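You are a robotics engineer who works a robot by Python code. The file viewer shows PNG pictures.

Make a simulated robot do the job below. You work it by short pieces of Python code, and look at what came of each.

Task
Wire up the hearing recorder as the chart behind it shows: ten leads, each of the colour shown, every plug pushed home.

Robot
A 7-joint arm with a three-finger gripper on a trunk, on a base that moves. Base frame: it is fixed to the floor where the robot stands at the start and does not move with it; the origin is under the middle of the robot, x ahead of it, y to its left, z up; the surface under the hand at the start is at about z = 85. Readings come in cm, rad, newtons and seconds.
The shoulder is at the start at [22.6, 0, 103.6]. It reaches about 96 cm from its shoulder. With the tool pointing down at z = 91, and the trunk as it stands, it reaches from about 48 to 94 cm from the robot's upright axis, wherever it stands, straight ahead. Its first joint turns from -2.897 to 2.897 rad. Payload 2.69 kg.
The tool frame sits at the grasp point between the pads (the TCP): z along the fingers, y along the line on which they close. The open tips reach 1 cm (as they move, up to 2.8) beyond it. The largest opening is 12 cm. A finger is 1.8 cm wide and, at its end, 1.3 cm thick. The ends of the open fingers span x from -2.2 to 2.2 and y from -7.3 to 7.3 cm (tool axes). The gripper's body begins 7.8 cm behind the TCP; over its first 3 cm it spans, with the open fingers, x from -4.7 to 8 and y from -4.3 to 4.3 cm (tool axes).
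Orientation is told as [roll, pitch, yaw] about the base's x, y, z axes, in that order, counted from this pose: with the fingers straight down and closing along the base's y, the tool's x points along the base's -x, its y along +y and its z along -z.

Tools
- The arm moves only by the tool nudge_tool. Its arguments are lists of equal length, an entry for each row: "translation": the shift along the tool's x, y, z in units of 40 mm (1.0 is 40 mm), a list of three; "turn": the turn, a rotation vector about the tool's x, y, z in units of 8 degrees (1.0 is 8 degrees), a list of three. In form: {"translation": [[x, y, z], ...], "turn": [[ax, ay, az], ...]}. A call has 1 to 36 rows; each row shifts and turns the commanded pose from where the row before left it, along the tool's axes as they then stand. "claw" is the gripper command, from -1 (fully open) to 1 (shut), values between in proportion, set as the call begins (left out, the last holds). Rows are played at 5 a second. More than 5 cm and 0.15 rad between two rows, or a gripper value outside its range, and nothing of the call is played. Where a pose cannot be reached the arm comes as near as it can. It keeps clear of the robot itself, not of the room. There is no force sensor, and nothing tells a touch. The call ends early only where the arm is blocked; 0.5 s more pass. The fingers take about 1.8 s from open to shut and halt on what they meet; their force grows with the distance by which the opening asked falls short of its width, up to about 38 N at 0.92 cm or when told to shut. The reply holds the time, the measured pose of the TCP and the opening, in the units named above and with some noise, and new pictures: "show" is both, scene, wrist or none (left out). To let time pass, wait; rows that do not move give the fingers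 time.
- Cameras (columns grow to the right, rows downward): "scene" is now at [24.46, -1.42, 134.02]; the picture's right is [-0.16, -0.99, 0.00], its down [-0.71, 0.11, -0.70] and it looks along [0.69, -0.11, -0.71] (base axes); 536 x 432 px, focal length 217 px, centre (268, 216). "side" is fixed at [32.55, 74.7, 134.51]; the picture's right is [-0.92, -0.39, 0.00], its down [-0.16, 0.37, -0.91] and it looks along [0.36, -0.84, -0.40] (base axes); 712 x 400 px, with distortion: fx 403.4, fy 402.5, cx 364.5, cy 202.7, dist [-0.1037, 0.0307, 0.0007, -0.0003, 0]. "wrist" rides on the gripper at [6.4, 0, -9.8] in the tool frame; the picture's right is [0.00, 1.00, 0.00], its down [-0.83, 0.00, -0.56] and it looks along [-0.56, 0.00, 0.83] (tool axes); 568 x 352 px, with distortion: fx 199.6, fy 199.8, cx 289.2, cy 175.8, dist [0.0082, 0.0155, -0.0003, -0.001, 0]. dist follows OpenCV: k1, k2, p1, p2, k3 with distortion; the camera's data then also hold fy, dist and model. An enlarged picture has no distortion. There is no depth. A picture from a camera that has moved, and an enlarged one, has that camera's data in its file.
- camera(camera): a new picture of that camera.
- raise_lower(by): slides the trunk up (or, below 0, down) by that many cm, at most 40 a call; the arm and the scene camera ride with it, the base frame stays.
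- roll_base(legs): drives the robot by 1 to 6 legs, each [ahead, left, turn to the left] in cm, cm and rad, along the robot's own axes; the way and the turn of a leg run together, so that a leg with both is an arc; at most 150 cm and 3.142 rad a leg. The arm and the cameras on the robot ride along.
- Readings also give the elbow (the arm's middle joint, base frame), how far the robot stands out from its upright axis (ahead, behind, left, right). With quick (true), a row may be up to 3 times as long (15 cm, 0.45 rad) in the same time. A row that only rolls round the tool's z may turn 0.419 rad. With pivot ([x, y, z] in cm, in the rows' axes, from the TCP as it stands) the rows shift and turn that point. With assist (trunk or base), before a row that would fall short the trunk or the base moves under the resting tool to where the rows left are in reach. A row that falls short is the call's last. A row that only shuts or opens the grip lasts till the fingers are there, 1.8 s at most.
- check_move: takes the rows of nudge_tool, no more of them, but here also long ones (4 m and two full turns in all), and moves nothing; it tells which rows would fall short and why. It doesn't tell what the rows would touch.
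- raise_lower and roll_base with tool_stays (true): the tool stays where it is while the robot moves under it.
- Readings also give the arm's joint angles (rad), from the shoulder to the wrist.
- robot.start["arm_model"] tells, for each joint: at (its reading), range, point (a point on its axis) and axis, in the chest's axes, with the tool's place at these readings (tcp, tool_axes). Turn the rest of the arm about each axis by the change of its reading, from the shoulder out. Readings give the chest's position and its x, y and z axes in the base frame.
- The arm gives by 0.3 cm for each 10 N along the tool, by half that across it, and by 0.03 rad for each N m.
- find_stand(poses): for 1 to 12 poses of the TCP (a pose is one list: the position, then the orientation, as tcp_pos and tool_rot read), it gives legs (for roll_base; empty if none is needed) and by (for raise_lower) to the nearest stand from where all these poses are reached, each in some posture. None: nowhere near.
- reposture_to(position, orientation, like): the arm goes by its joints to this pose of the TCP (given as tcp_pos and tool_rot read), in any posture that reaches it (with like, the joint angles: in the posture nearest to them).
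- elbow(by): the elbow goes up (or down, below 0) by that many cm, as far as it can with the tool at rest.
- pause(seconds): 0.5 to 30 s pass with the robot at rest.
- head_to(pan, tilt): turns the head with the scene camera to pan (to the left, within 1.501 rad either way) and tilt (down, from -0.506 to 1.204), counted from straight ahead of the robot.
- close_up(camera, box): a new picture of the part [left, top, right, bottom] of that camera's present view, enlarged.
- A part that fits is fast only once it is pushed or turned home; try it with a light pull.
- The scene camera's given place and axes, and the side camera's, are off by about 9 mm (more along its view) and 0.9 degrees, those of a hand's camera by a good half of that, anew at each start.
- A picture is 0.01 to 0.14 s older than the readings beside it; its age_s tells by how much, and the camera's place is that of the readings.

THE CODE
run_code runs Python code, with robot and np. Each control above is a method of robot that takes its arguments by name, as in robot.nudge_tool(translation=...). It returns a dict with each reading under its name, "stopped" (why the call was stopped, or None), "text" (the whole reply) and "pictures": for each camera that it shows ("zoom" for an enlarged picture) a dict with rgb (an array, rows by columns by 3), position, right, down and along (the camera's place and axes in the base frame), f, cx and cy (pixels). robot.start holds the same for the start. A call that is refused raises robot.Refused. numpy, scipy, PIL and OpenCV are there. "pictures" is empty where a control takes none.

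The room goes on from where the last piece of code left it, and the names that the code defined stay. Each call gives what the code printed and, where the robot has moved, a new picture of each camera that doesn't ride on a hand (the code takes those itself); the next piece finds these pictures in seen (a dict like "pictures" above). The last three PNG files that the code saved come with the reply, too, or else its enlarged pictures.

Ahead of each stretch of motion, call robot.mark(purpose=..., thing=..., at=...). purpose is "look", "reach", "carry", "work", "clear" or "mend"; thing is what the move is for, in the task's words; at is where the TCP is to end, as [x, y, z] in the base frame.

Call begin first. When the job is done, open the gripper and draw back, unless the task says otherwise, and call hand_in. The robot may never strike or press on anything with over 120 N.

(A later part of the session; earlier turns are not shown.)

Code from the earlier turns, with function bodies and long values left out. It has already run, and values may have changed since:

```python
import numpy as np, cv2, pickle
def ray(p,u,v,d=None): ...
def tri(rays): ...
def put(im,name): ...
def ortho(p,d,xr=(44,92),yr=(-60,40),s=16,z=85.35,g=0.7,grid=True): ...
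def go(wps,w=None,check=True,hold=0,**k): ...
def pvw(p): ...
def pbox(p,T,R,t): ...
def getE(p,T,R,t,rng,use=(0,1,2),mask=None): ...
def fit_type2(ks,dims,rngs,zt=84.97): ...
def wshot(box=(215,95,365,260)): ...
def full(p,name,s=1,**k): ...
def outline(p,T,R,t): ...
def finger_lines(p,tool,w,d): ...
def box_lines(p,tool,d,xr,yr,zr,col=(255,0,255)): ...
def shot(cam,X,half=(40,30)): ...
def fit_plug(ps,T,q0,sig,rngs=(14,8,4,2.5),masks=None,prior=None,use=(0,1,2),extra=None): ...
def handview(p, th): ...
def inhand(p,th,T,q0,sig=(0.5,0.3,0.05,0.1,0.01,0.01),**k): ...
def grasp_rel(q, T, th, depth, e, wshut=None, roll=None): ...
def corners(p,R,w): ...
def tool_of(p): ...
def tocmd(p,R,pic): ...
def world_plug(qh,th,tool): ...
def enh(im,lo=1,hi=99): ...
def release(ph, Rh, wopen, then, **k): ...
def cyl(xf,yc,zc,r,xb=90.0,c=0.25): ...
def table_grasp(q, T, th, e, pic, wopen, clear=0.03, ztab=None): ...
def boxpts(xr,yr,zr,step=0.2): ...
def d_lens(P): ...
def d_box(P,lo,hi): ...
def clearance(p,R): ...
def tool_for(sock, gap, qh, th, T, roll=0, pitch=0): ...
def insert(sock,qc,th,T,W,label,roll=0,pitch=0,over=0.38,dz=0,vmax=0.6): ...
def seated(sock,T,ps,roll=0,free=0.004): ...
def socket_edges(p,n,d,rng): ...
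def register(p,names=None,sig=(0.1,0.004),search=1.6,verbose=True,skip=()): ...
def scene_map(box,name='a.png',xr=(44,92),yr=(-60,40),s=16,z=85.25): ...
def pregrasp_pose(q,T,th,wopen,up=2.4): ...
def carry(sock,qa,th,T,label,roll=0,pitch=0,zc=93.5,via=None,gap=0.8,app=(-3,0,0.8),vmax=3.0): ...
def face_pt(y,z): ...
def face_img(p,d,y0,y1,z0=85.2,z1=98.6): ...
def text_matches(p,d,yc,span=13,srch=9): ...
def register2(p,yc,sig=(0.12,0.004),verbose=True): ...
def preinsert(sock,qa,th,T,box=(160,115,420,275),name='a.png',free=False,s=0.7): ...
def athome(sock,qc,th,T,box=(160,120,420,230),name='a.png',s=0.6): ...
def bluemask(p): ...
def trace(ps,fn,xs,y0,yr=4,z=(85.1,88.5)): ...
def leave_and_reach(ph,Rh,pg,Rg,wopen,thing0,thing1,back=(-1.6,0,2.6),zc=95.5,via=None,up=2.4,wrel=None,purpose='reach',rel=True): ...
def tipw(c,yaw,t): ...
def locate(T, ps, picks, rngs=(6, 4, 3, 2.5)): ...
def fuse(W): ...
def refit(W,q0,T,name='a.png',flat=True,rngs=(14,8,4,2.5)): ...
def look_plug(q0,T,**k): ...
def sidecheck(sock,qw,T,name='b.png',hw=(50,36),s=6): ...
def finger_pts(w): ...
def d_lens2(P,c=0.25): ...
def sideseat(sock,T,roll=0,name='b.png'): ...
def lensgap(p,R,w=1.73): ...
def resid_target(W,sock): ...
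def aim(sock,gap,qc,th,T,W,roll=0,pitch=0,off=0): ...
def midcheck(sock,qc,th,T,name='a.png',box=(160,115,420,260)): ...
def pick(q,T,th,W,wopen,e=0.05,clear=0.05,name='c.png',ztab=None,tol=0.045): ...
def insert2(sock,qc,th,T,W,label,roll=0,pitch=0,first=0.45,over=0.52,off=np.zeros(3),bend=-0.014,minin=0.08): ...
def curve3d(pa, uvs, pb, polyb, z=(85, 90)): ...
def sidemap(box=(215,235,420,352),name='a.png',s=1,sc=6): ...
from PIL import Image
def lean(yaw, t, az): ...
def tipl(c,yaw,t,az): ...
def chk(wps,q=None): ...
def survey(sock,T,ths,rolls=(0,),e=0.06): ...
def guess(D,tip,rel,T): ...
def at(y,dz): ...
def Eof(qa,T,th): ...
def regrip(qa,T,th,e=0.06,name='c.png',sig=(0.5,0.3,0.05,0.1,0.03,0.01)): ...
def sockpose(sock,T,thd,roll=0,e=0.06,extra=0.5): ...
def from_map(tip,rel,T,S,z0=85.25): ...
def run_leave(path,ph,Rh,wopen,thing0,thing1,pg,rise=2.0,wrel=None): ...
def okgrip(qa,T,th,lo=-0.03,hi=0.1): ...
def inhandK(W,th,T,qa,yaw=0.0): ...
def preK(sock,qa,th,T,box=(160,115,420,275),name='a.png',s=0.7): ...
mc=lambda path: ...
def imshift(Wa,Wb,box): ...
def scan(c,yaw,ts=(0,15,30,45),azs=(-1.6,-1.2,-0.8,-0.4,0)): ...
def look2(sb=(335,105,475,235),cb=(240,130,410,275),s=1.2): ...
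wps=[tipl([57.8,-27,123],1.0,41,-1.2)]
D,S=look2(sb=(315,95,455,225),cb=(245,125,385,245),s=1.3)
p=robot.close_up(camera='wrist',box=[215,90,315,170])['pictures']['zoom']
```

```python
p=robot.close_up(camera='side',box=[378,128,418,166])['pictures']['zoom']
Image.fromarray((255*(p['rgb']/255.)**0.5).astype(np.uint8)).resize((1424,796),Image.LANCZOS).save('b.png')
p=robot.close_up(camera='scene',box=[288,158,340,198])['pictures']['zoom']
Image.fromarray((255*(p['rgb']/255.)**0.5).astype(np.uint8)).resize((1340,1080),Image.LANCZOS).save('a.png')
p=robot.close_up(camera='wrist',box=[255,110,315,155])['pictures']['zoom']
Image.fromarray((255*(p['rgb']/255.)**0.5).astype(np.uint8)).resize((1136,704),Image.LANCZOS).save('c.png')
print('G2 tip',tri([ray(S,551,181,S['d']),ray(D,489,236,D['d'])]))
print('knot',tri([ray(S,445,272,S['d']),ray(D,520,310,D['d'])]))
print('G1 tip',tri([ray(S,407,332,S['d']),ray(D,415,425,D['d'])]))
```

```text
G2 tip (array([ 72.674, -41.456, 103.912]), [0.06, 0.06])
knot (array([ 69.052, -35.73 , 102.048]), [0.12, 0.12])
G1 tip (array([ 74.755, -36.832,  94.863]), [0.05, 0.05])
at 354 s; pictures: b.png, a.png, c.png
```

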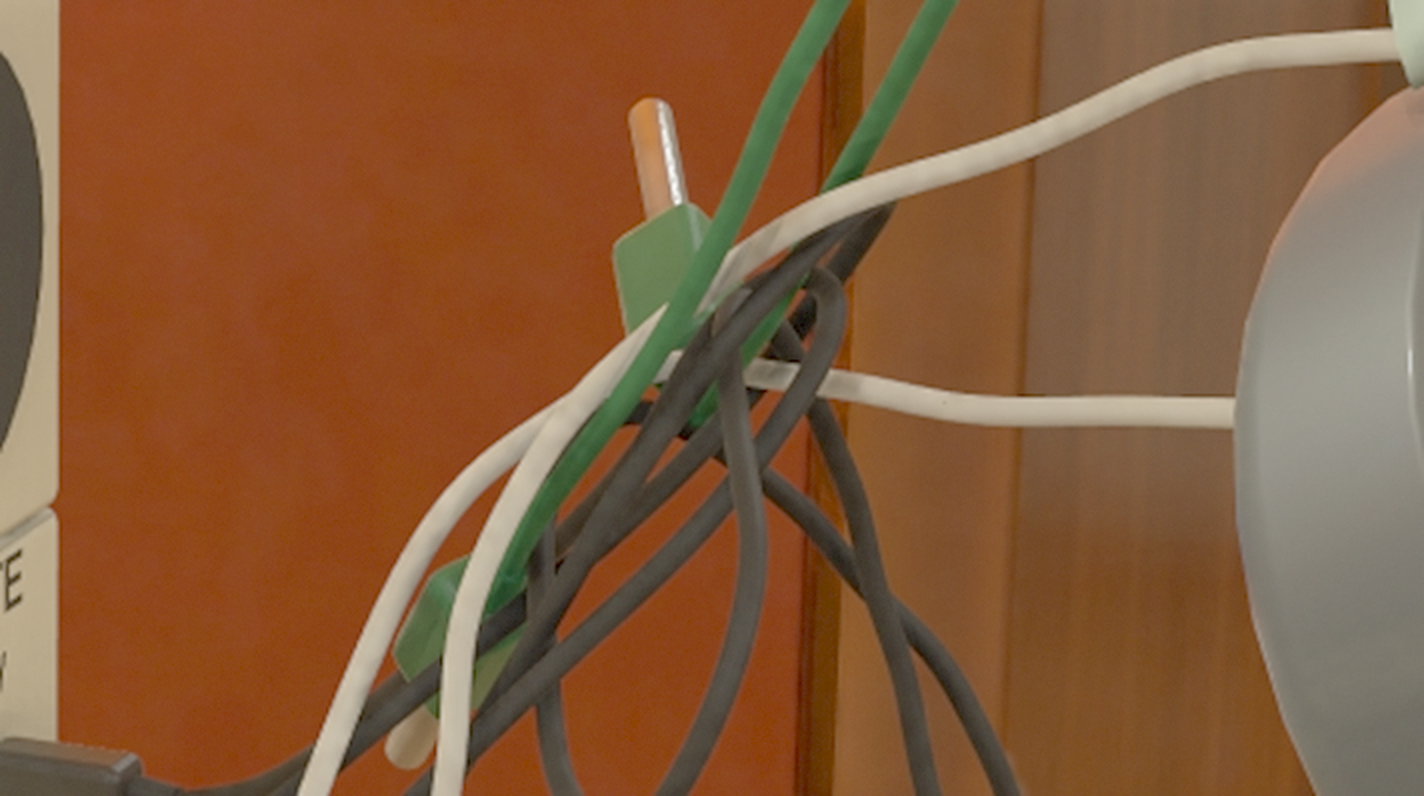

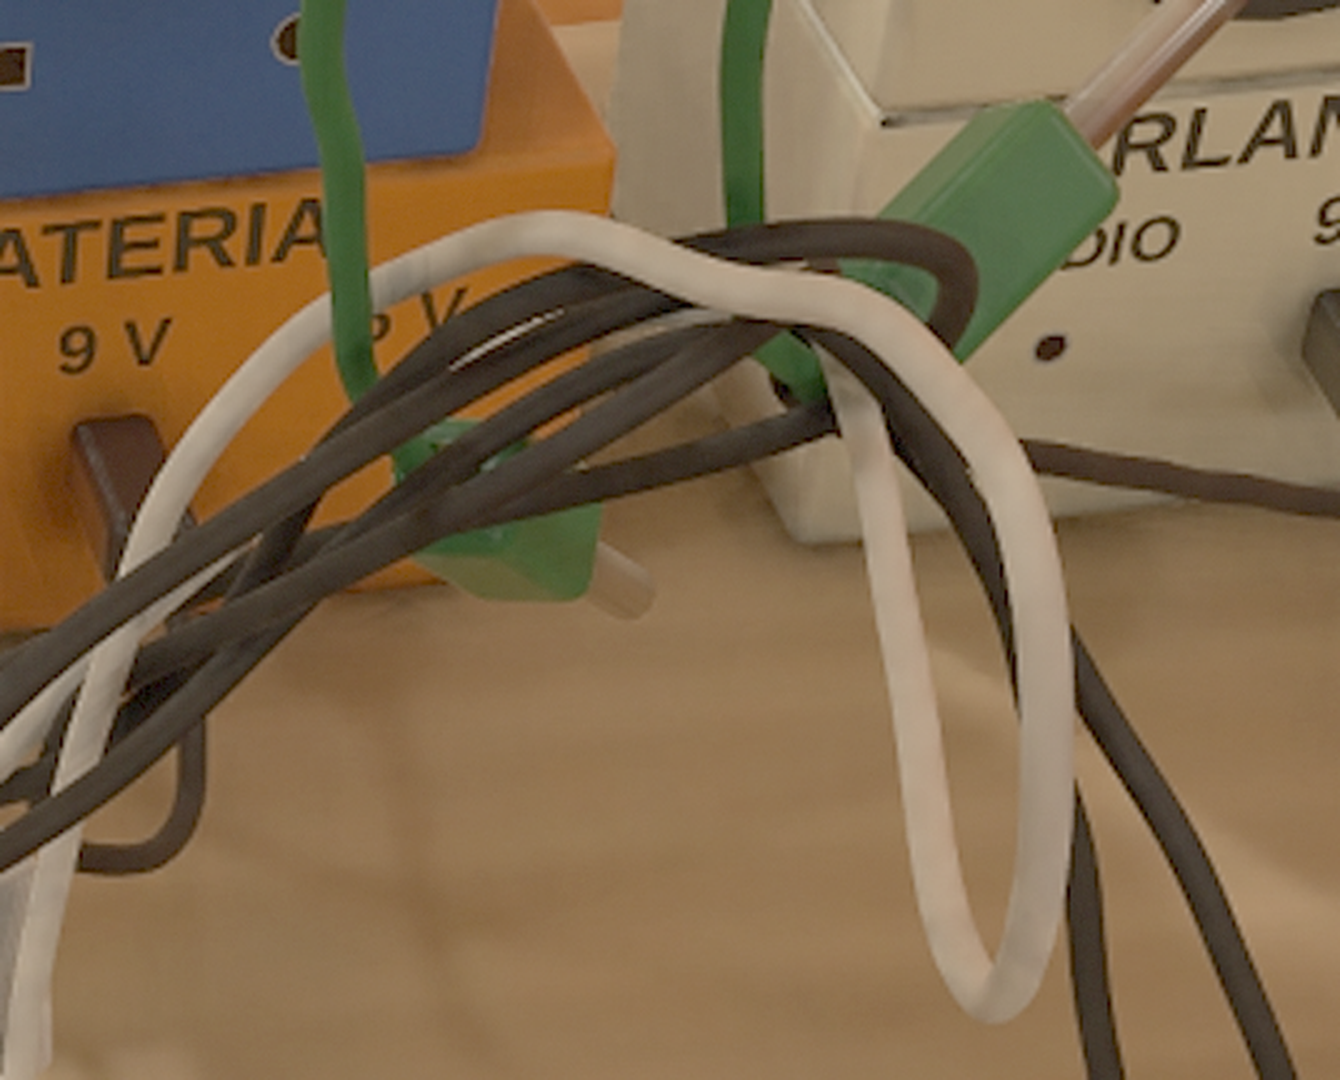

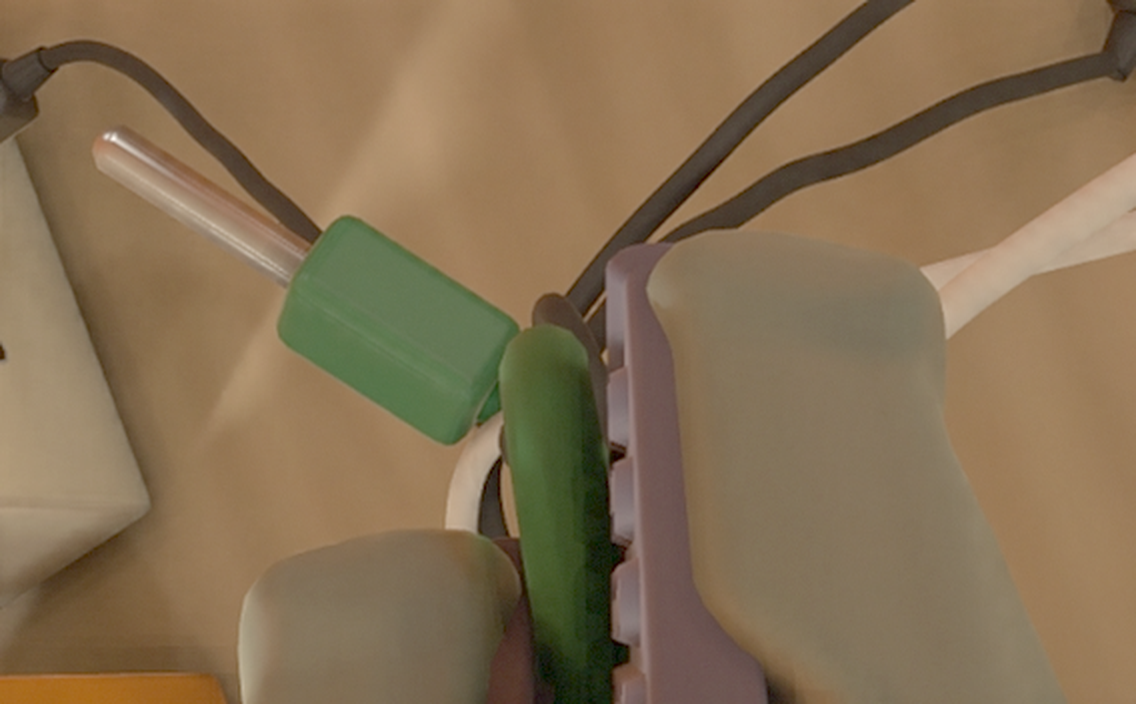

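```python
wps=[tipl([57.8,-19,119],0.95,38,-1.1),tipl([58.5,-11.5,114],0.9,36,-1.0),tipl([58,-9,114.5],0.9,36,-1.0)]
chk(wps)
r=go(wps,vmax=1.1,rad=3,acc=0.3,dec=0.25)
D,S=look2(sb=(315,95,455,225),cb=(215,125,375,255),s=1.3)
p=robot.close_up(camera='wrist',box=[190,60,340,190])['pictures']['zoom']
Image.fromarray((255*(p['rgb']/255.)**0.55).astype(np.uint8)).resize((1136,704),Image.LANCZOS).save('c.png')
```

```text
[ 57.2 -17.9 120.6] [-1.21  1.78  0.64  1.95 -2.26 -1.62 -2.06] 0.0 0.38
[ 57.9 -10.5 115.6] [-1.42  1.7   0.73  2.01 -2.24 -1.61 -1.79] 0.0 0.4
[ 57.4  -8.  116.1] [-1.47  1.71  0.72  1.97 -2.27 -1.64 -1.72] 0.0 0.37
t 358.4 tcp [ 57.27  -8.13 116.33] err [-0.095 -0.119  0.212] rot err [0.001 0.001 0.002] w 0.22 q [-1.36  1.62  0.65  1.98 -2.18 -1.74 -1.81]
at 359 s; pictures: scene, side, b.png, a.png, c.png
```

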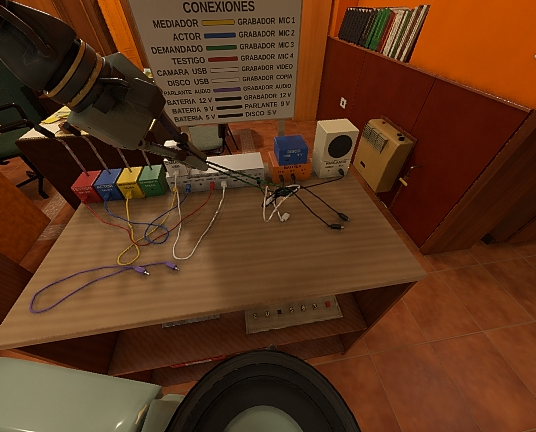

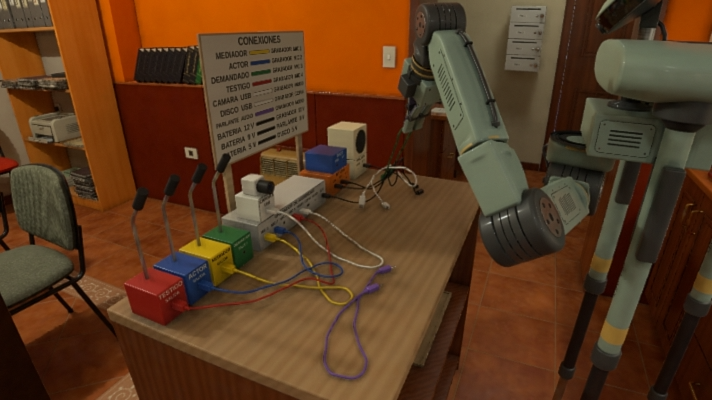

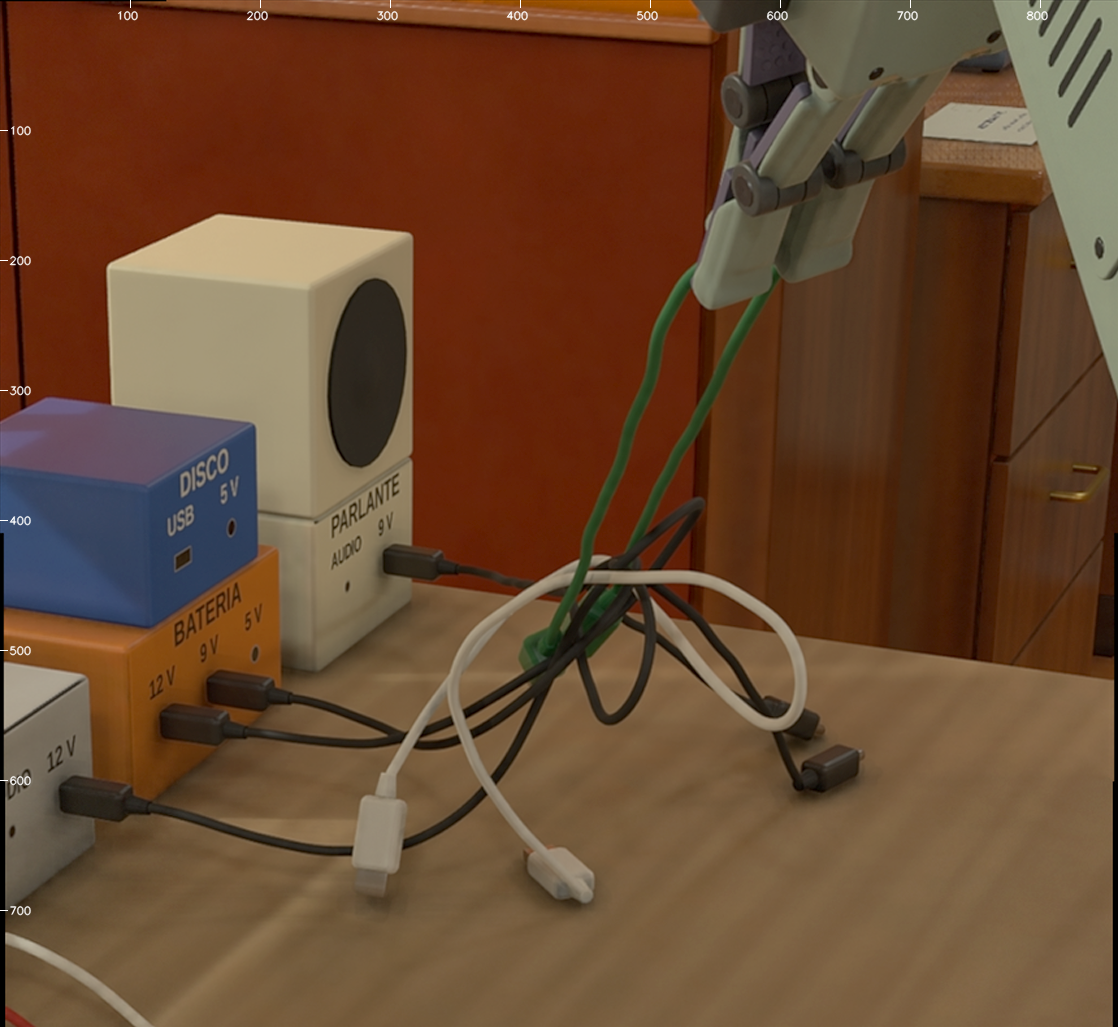

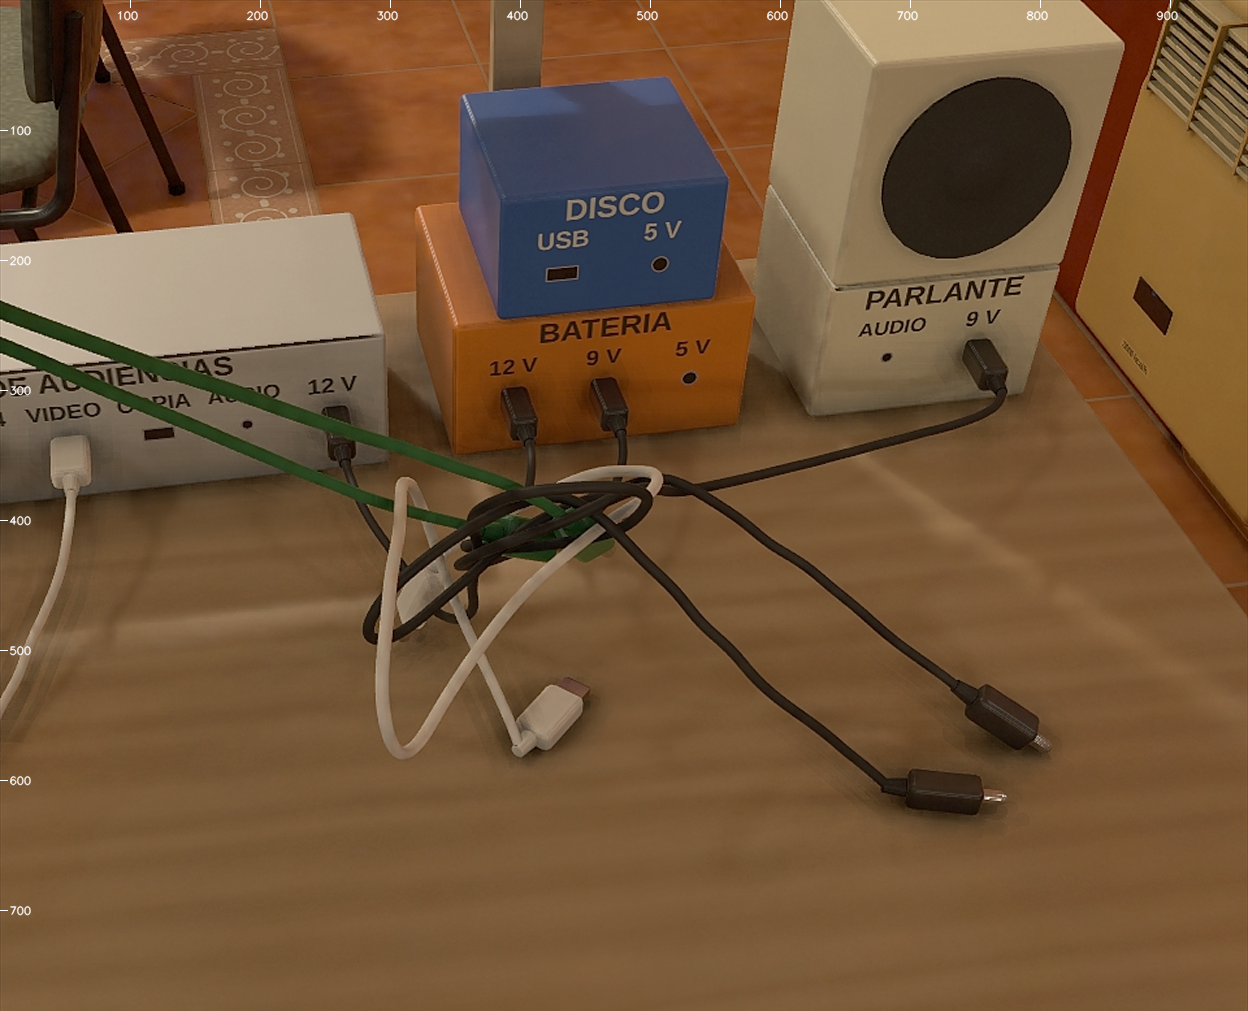

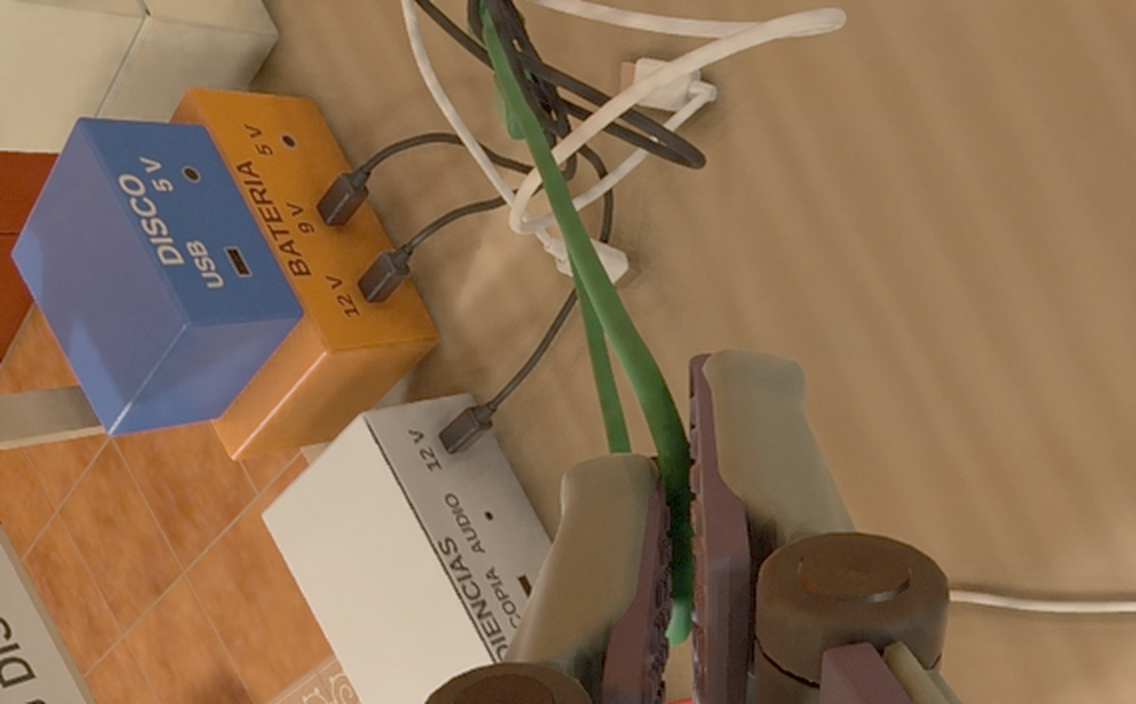

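```python
def zoom(cam,box,name,g=0.5,k=2.0):
    p=robot.close_up(camera=cam,box=list(box))['pictures']['zoom']; h,w=p['rgb'].shape[:2]
    Image.fromarray((255*(p['rgb']/255.)**g).astype(np.uint8)).resize((int(w*k),int(h*k)),Image.LANCZOS).save(name); return p
zoom('side',(372,156,420,194),'b.png'); zoom('scene',(258,175,312,215),'a.png',k=2.5); zoom('wrist',(225,25,310,95),'c.png')
print('knot',tri([ray(S,440,395,S['d']),ray(D,472,462,D['d'])]))
```

```text
knot (array([ 68.611, -27.897,  96.796]), [0.21, 0.21])
at 359 s; pictures: b.png, a.png, c.png
```

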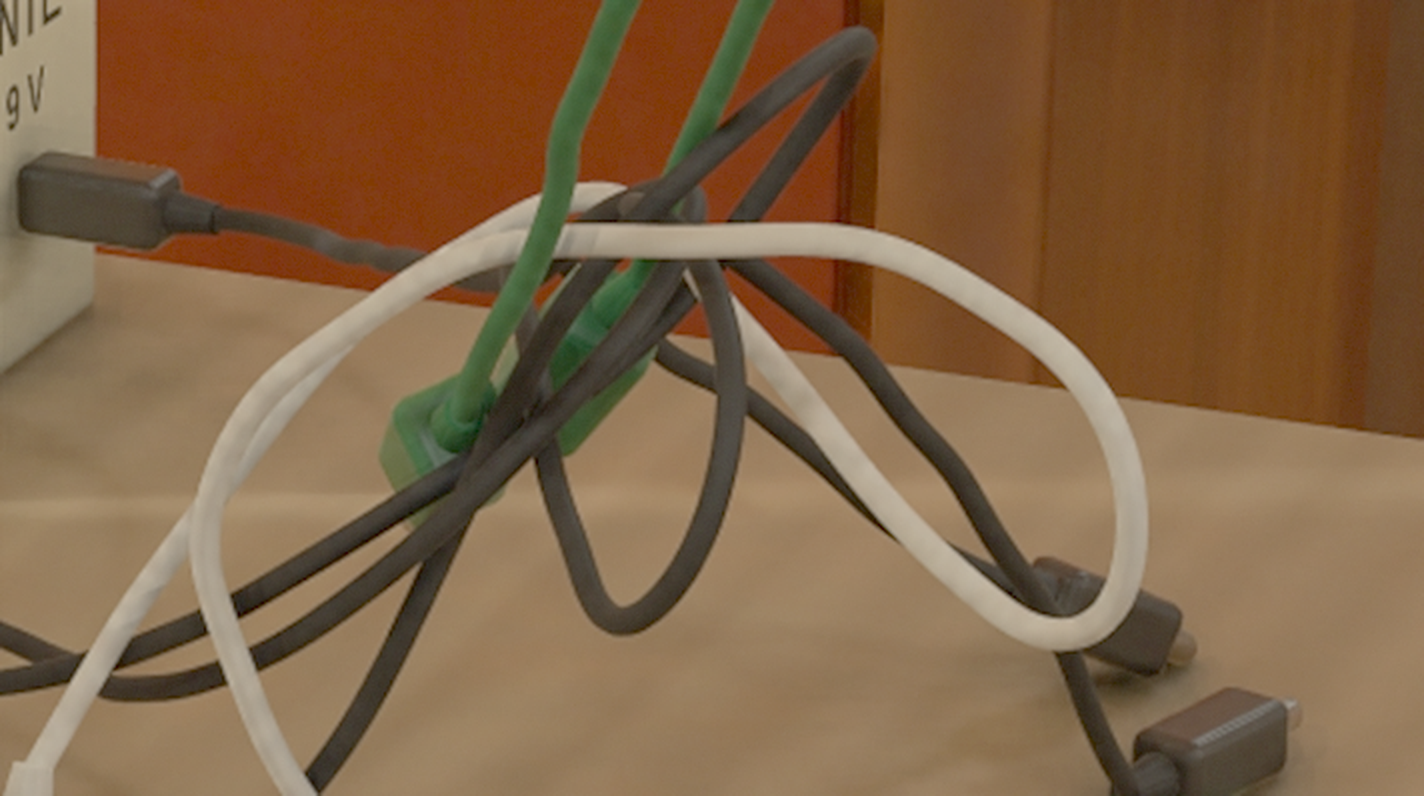

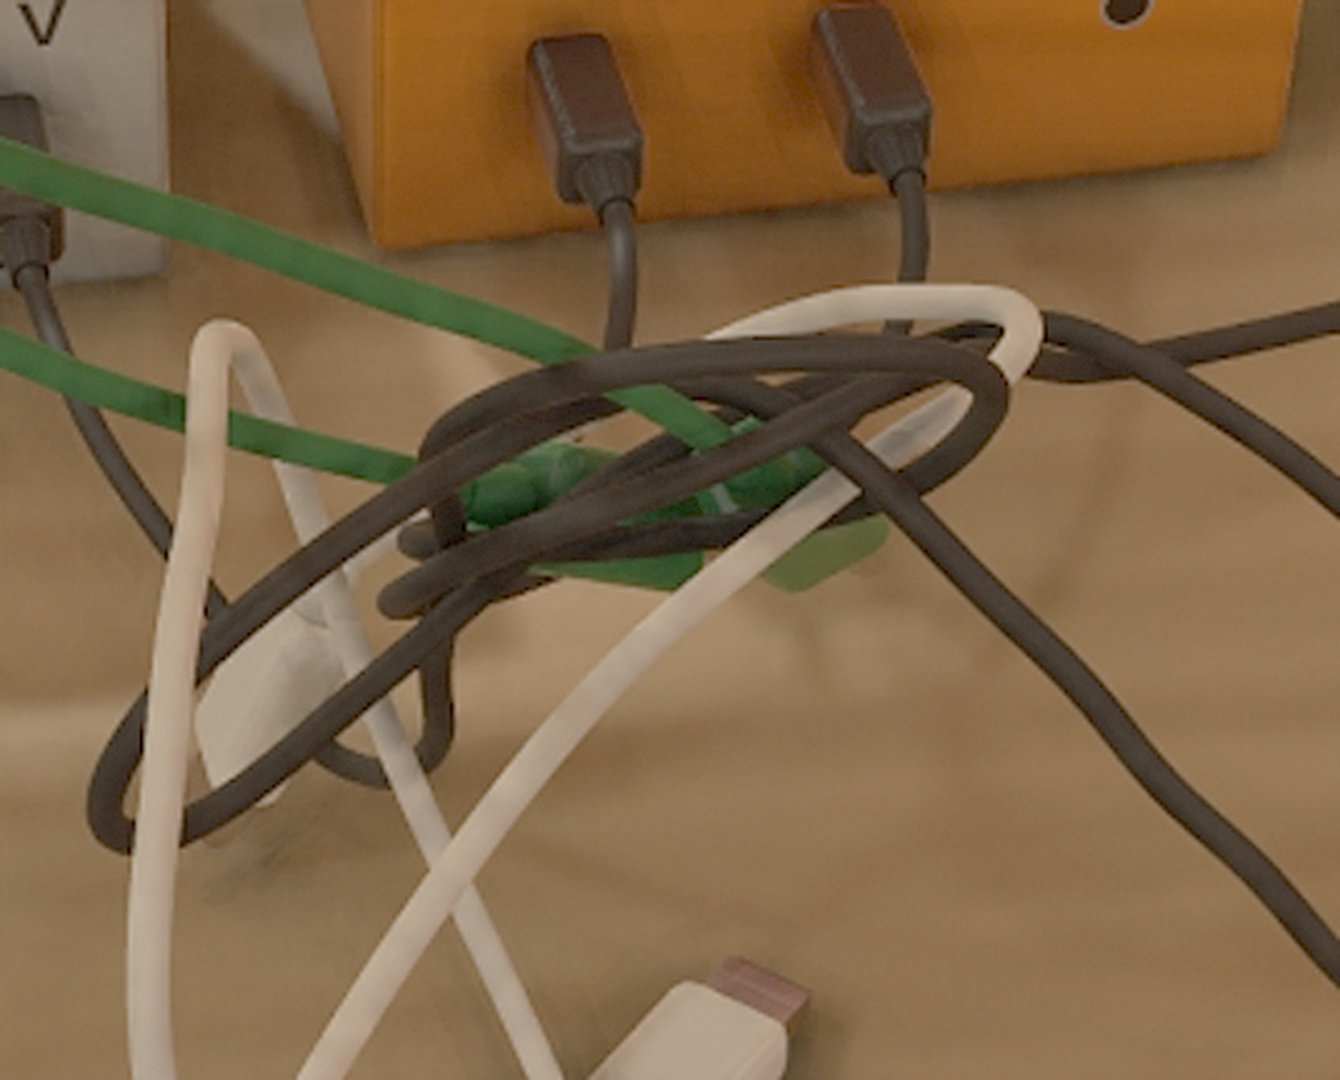

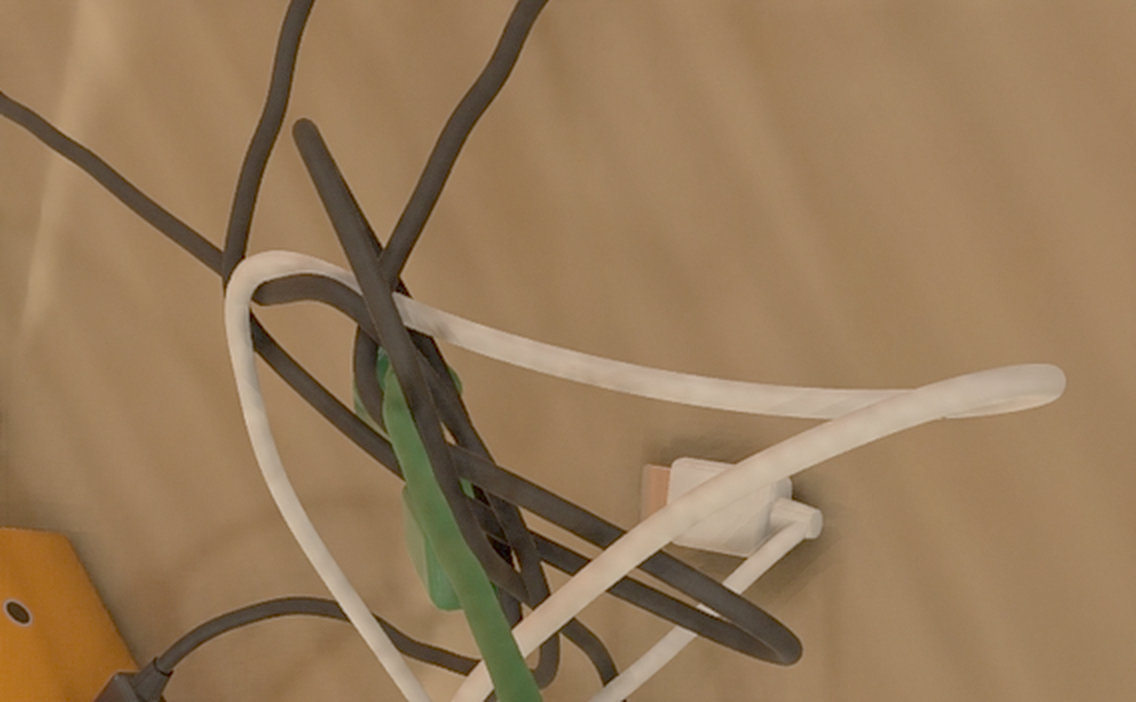

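```python
wps=[tipl([55.5,-4.5,119.5],0.9,40,-1.0)]
chk(wps)
r=go(wps,vmax=1.0,rad=3,acc=0.3,dec=0.3)
D,S=look2(sb=(315,95,455,245),cb=(195,125,375,265),s=1.2)
zoom('wrist',(190,20,340,160),'c.png')
```

```text
[ 54.8  -3.4 121. ] [-1.54  1.72  0.64  1.84 -2.36 -1.72 -1.64] 0.0 0.29
t 361.3 tcp [ 54.65  -3.62 121.09] err [-0.155 -0.202  0.058] rot err [ 0.004 -0.002  0.002] w 0.22 q [-1.46  1.67  0.57  1.84 -2.3  -1.79 -1.71]
at 374 s; pictures: scene, side, b.png, a.png, c.png
```

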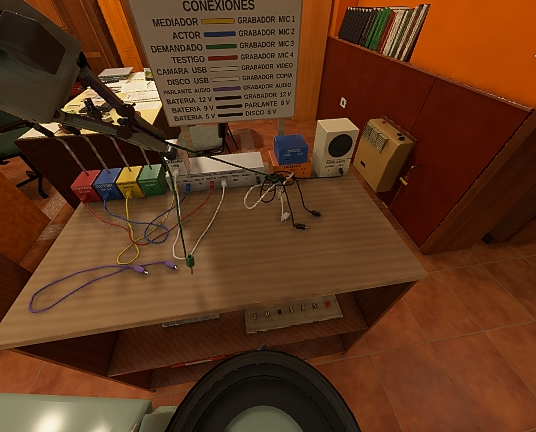

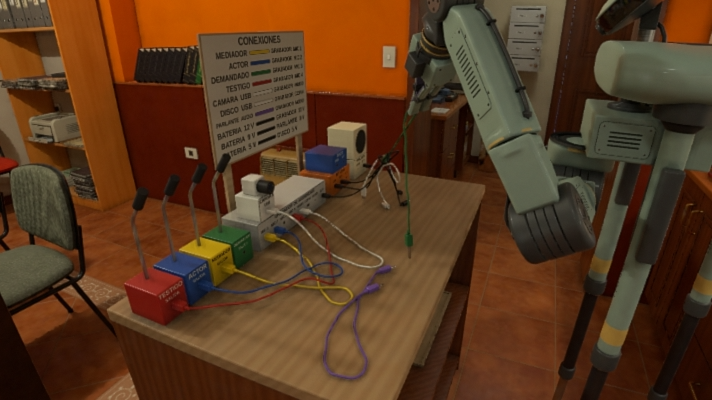

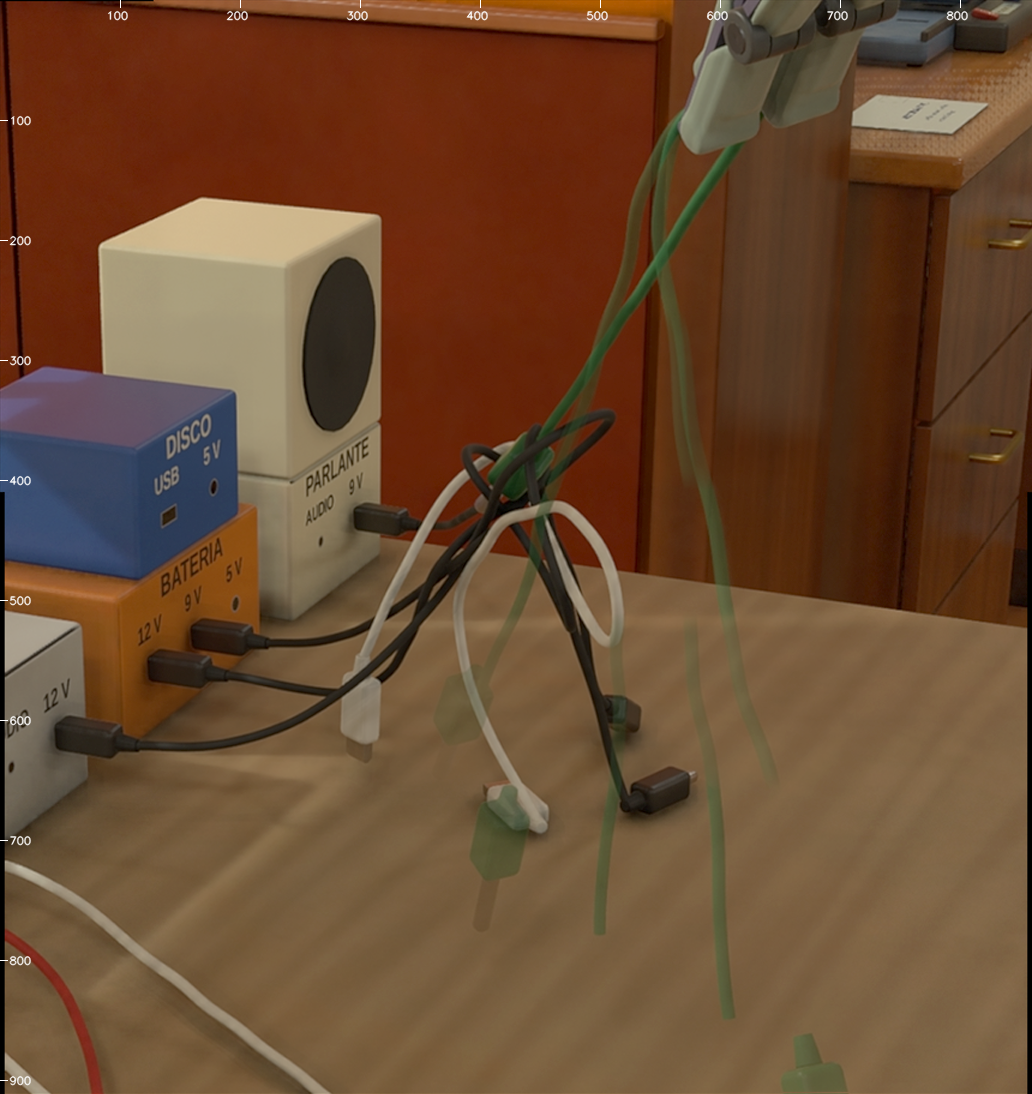

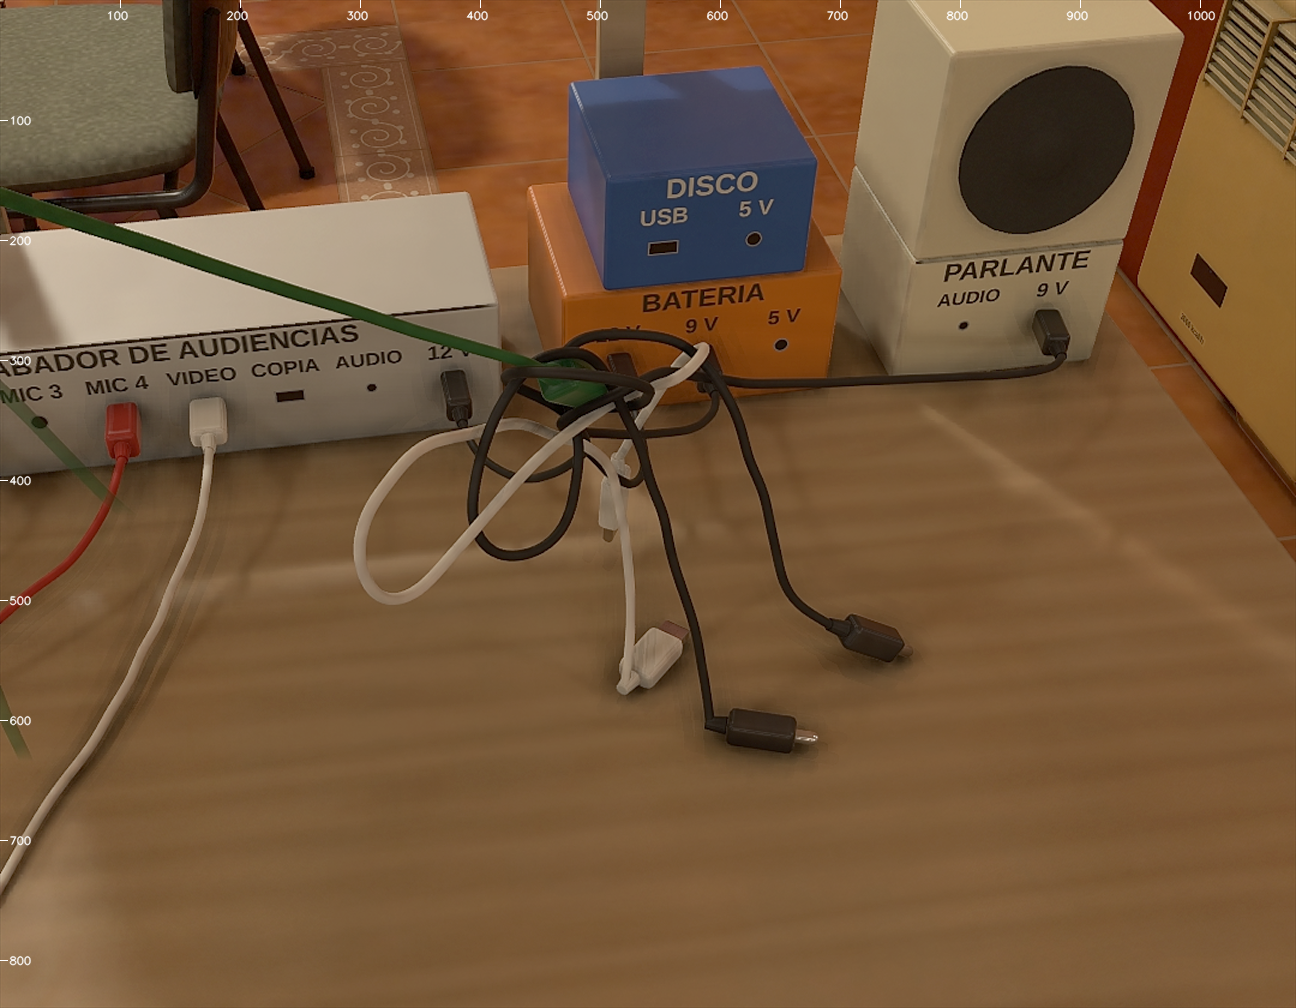

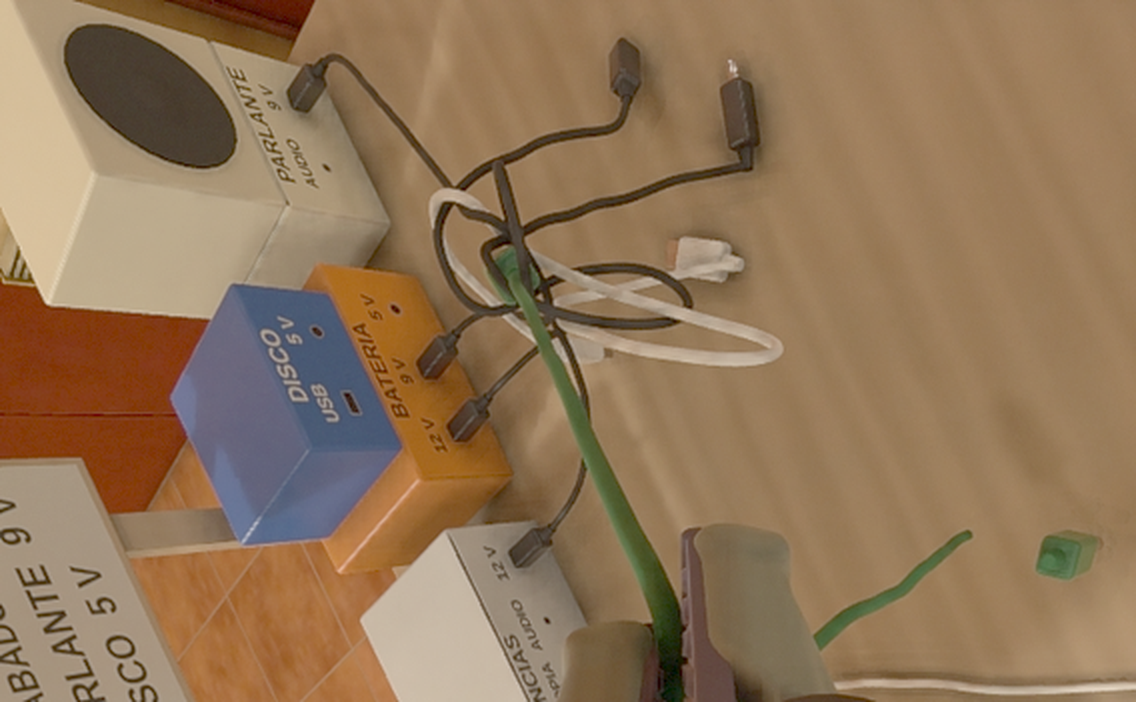

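```python
wps=[tipl([54.5,-1,124.5],0.85,45,-0.9)]
chk(wps)
r=go(wps,vmax=0.9,rad=3,acc=0.3,dec=0.3)
zoom('scene',(170,100,380,275),'a.png',k=2.4,g=0.7); zoom('side',(310,100,460,250),'b.png',g=0.7)
```

```text
[ 53.6   0.1 125.9] [-1.58  1.74  0.55  1.73 -2.37 -1.75 -1.52] 0.0 0.26
t 381.1 tcp [ 53.6   -0.   126.16] err [-0.021 -0.108  0.246] rot err [0.004 0.005 0.001] w 0.22 q [-1.48  1.7   0.48  1.72 -2.3  -1.83 -1.59]
at 383 s; pictures: scene, side, a.png, b.png
```

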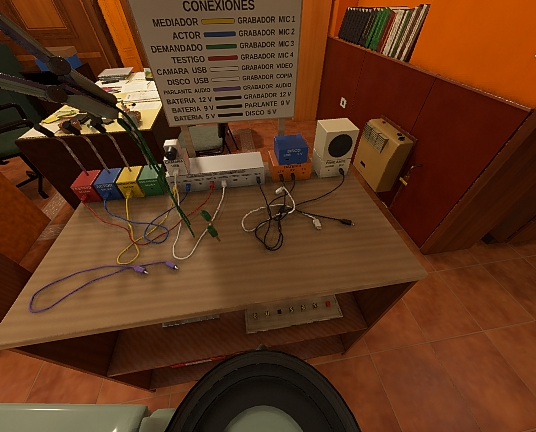

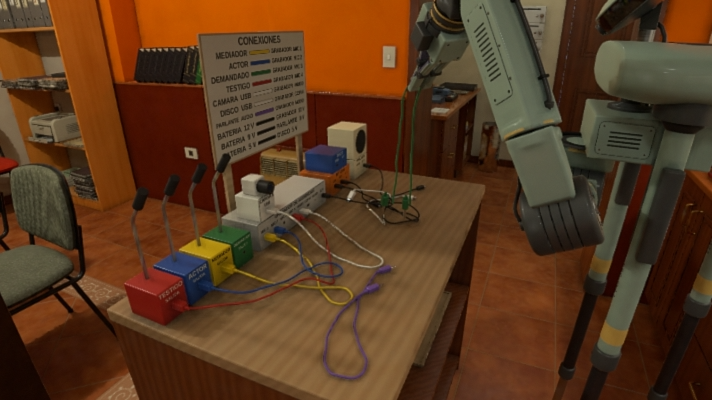

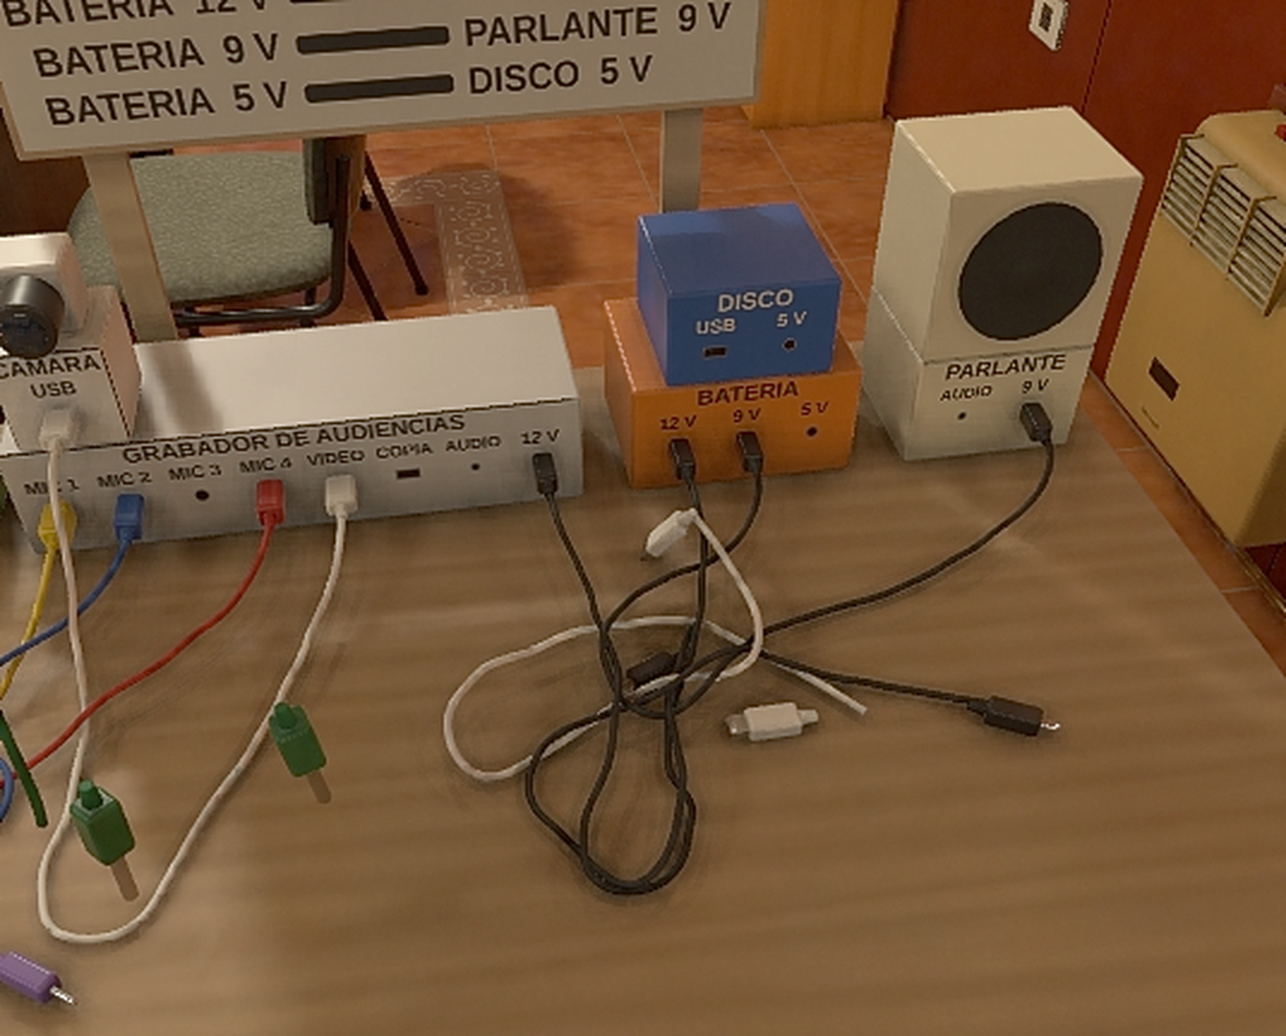

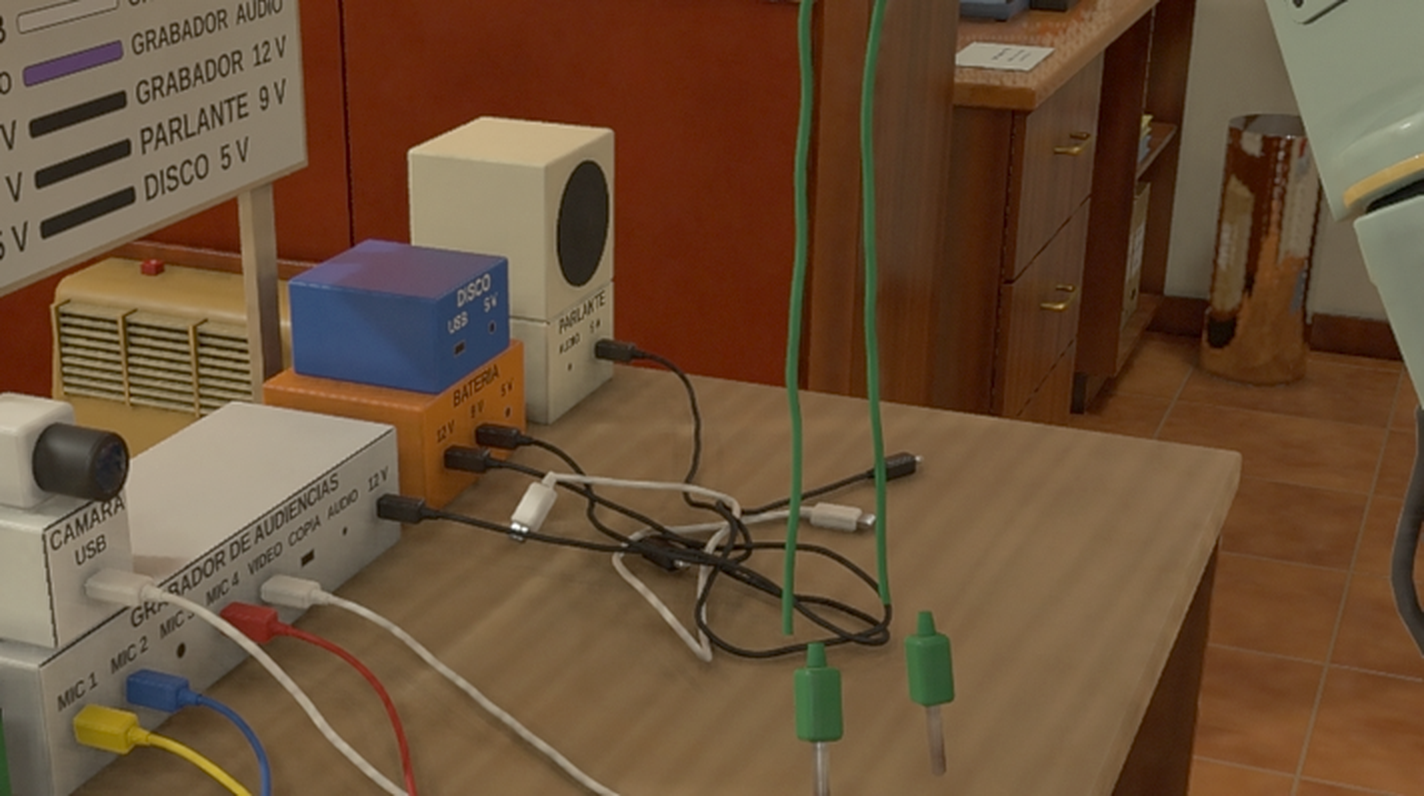

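```python
S=scene_map((20,150,430,330),name='a.png')
put(ortho(S,S['d'],xr=(52,90),yr=(-54,-14),s=32,z=85.4),'b.png')
pts=[]
for i in range(6):
    p=robot.camera(camera='side')['pictures']['side']; pts.append(p['rgb'][60:260,360:450].copy())
Image.fromarray(np.hstack(pts)).resize((6*90*3,600),Image.LANCZOS).save('c.png')
```

```text
at 405 s; pictures: a.png, b.png, c.png
```

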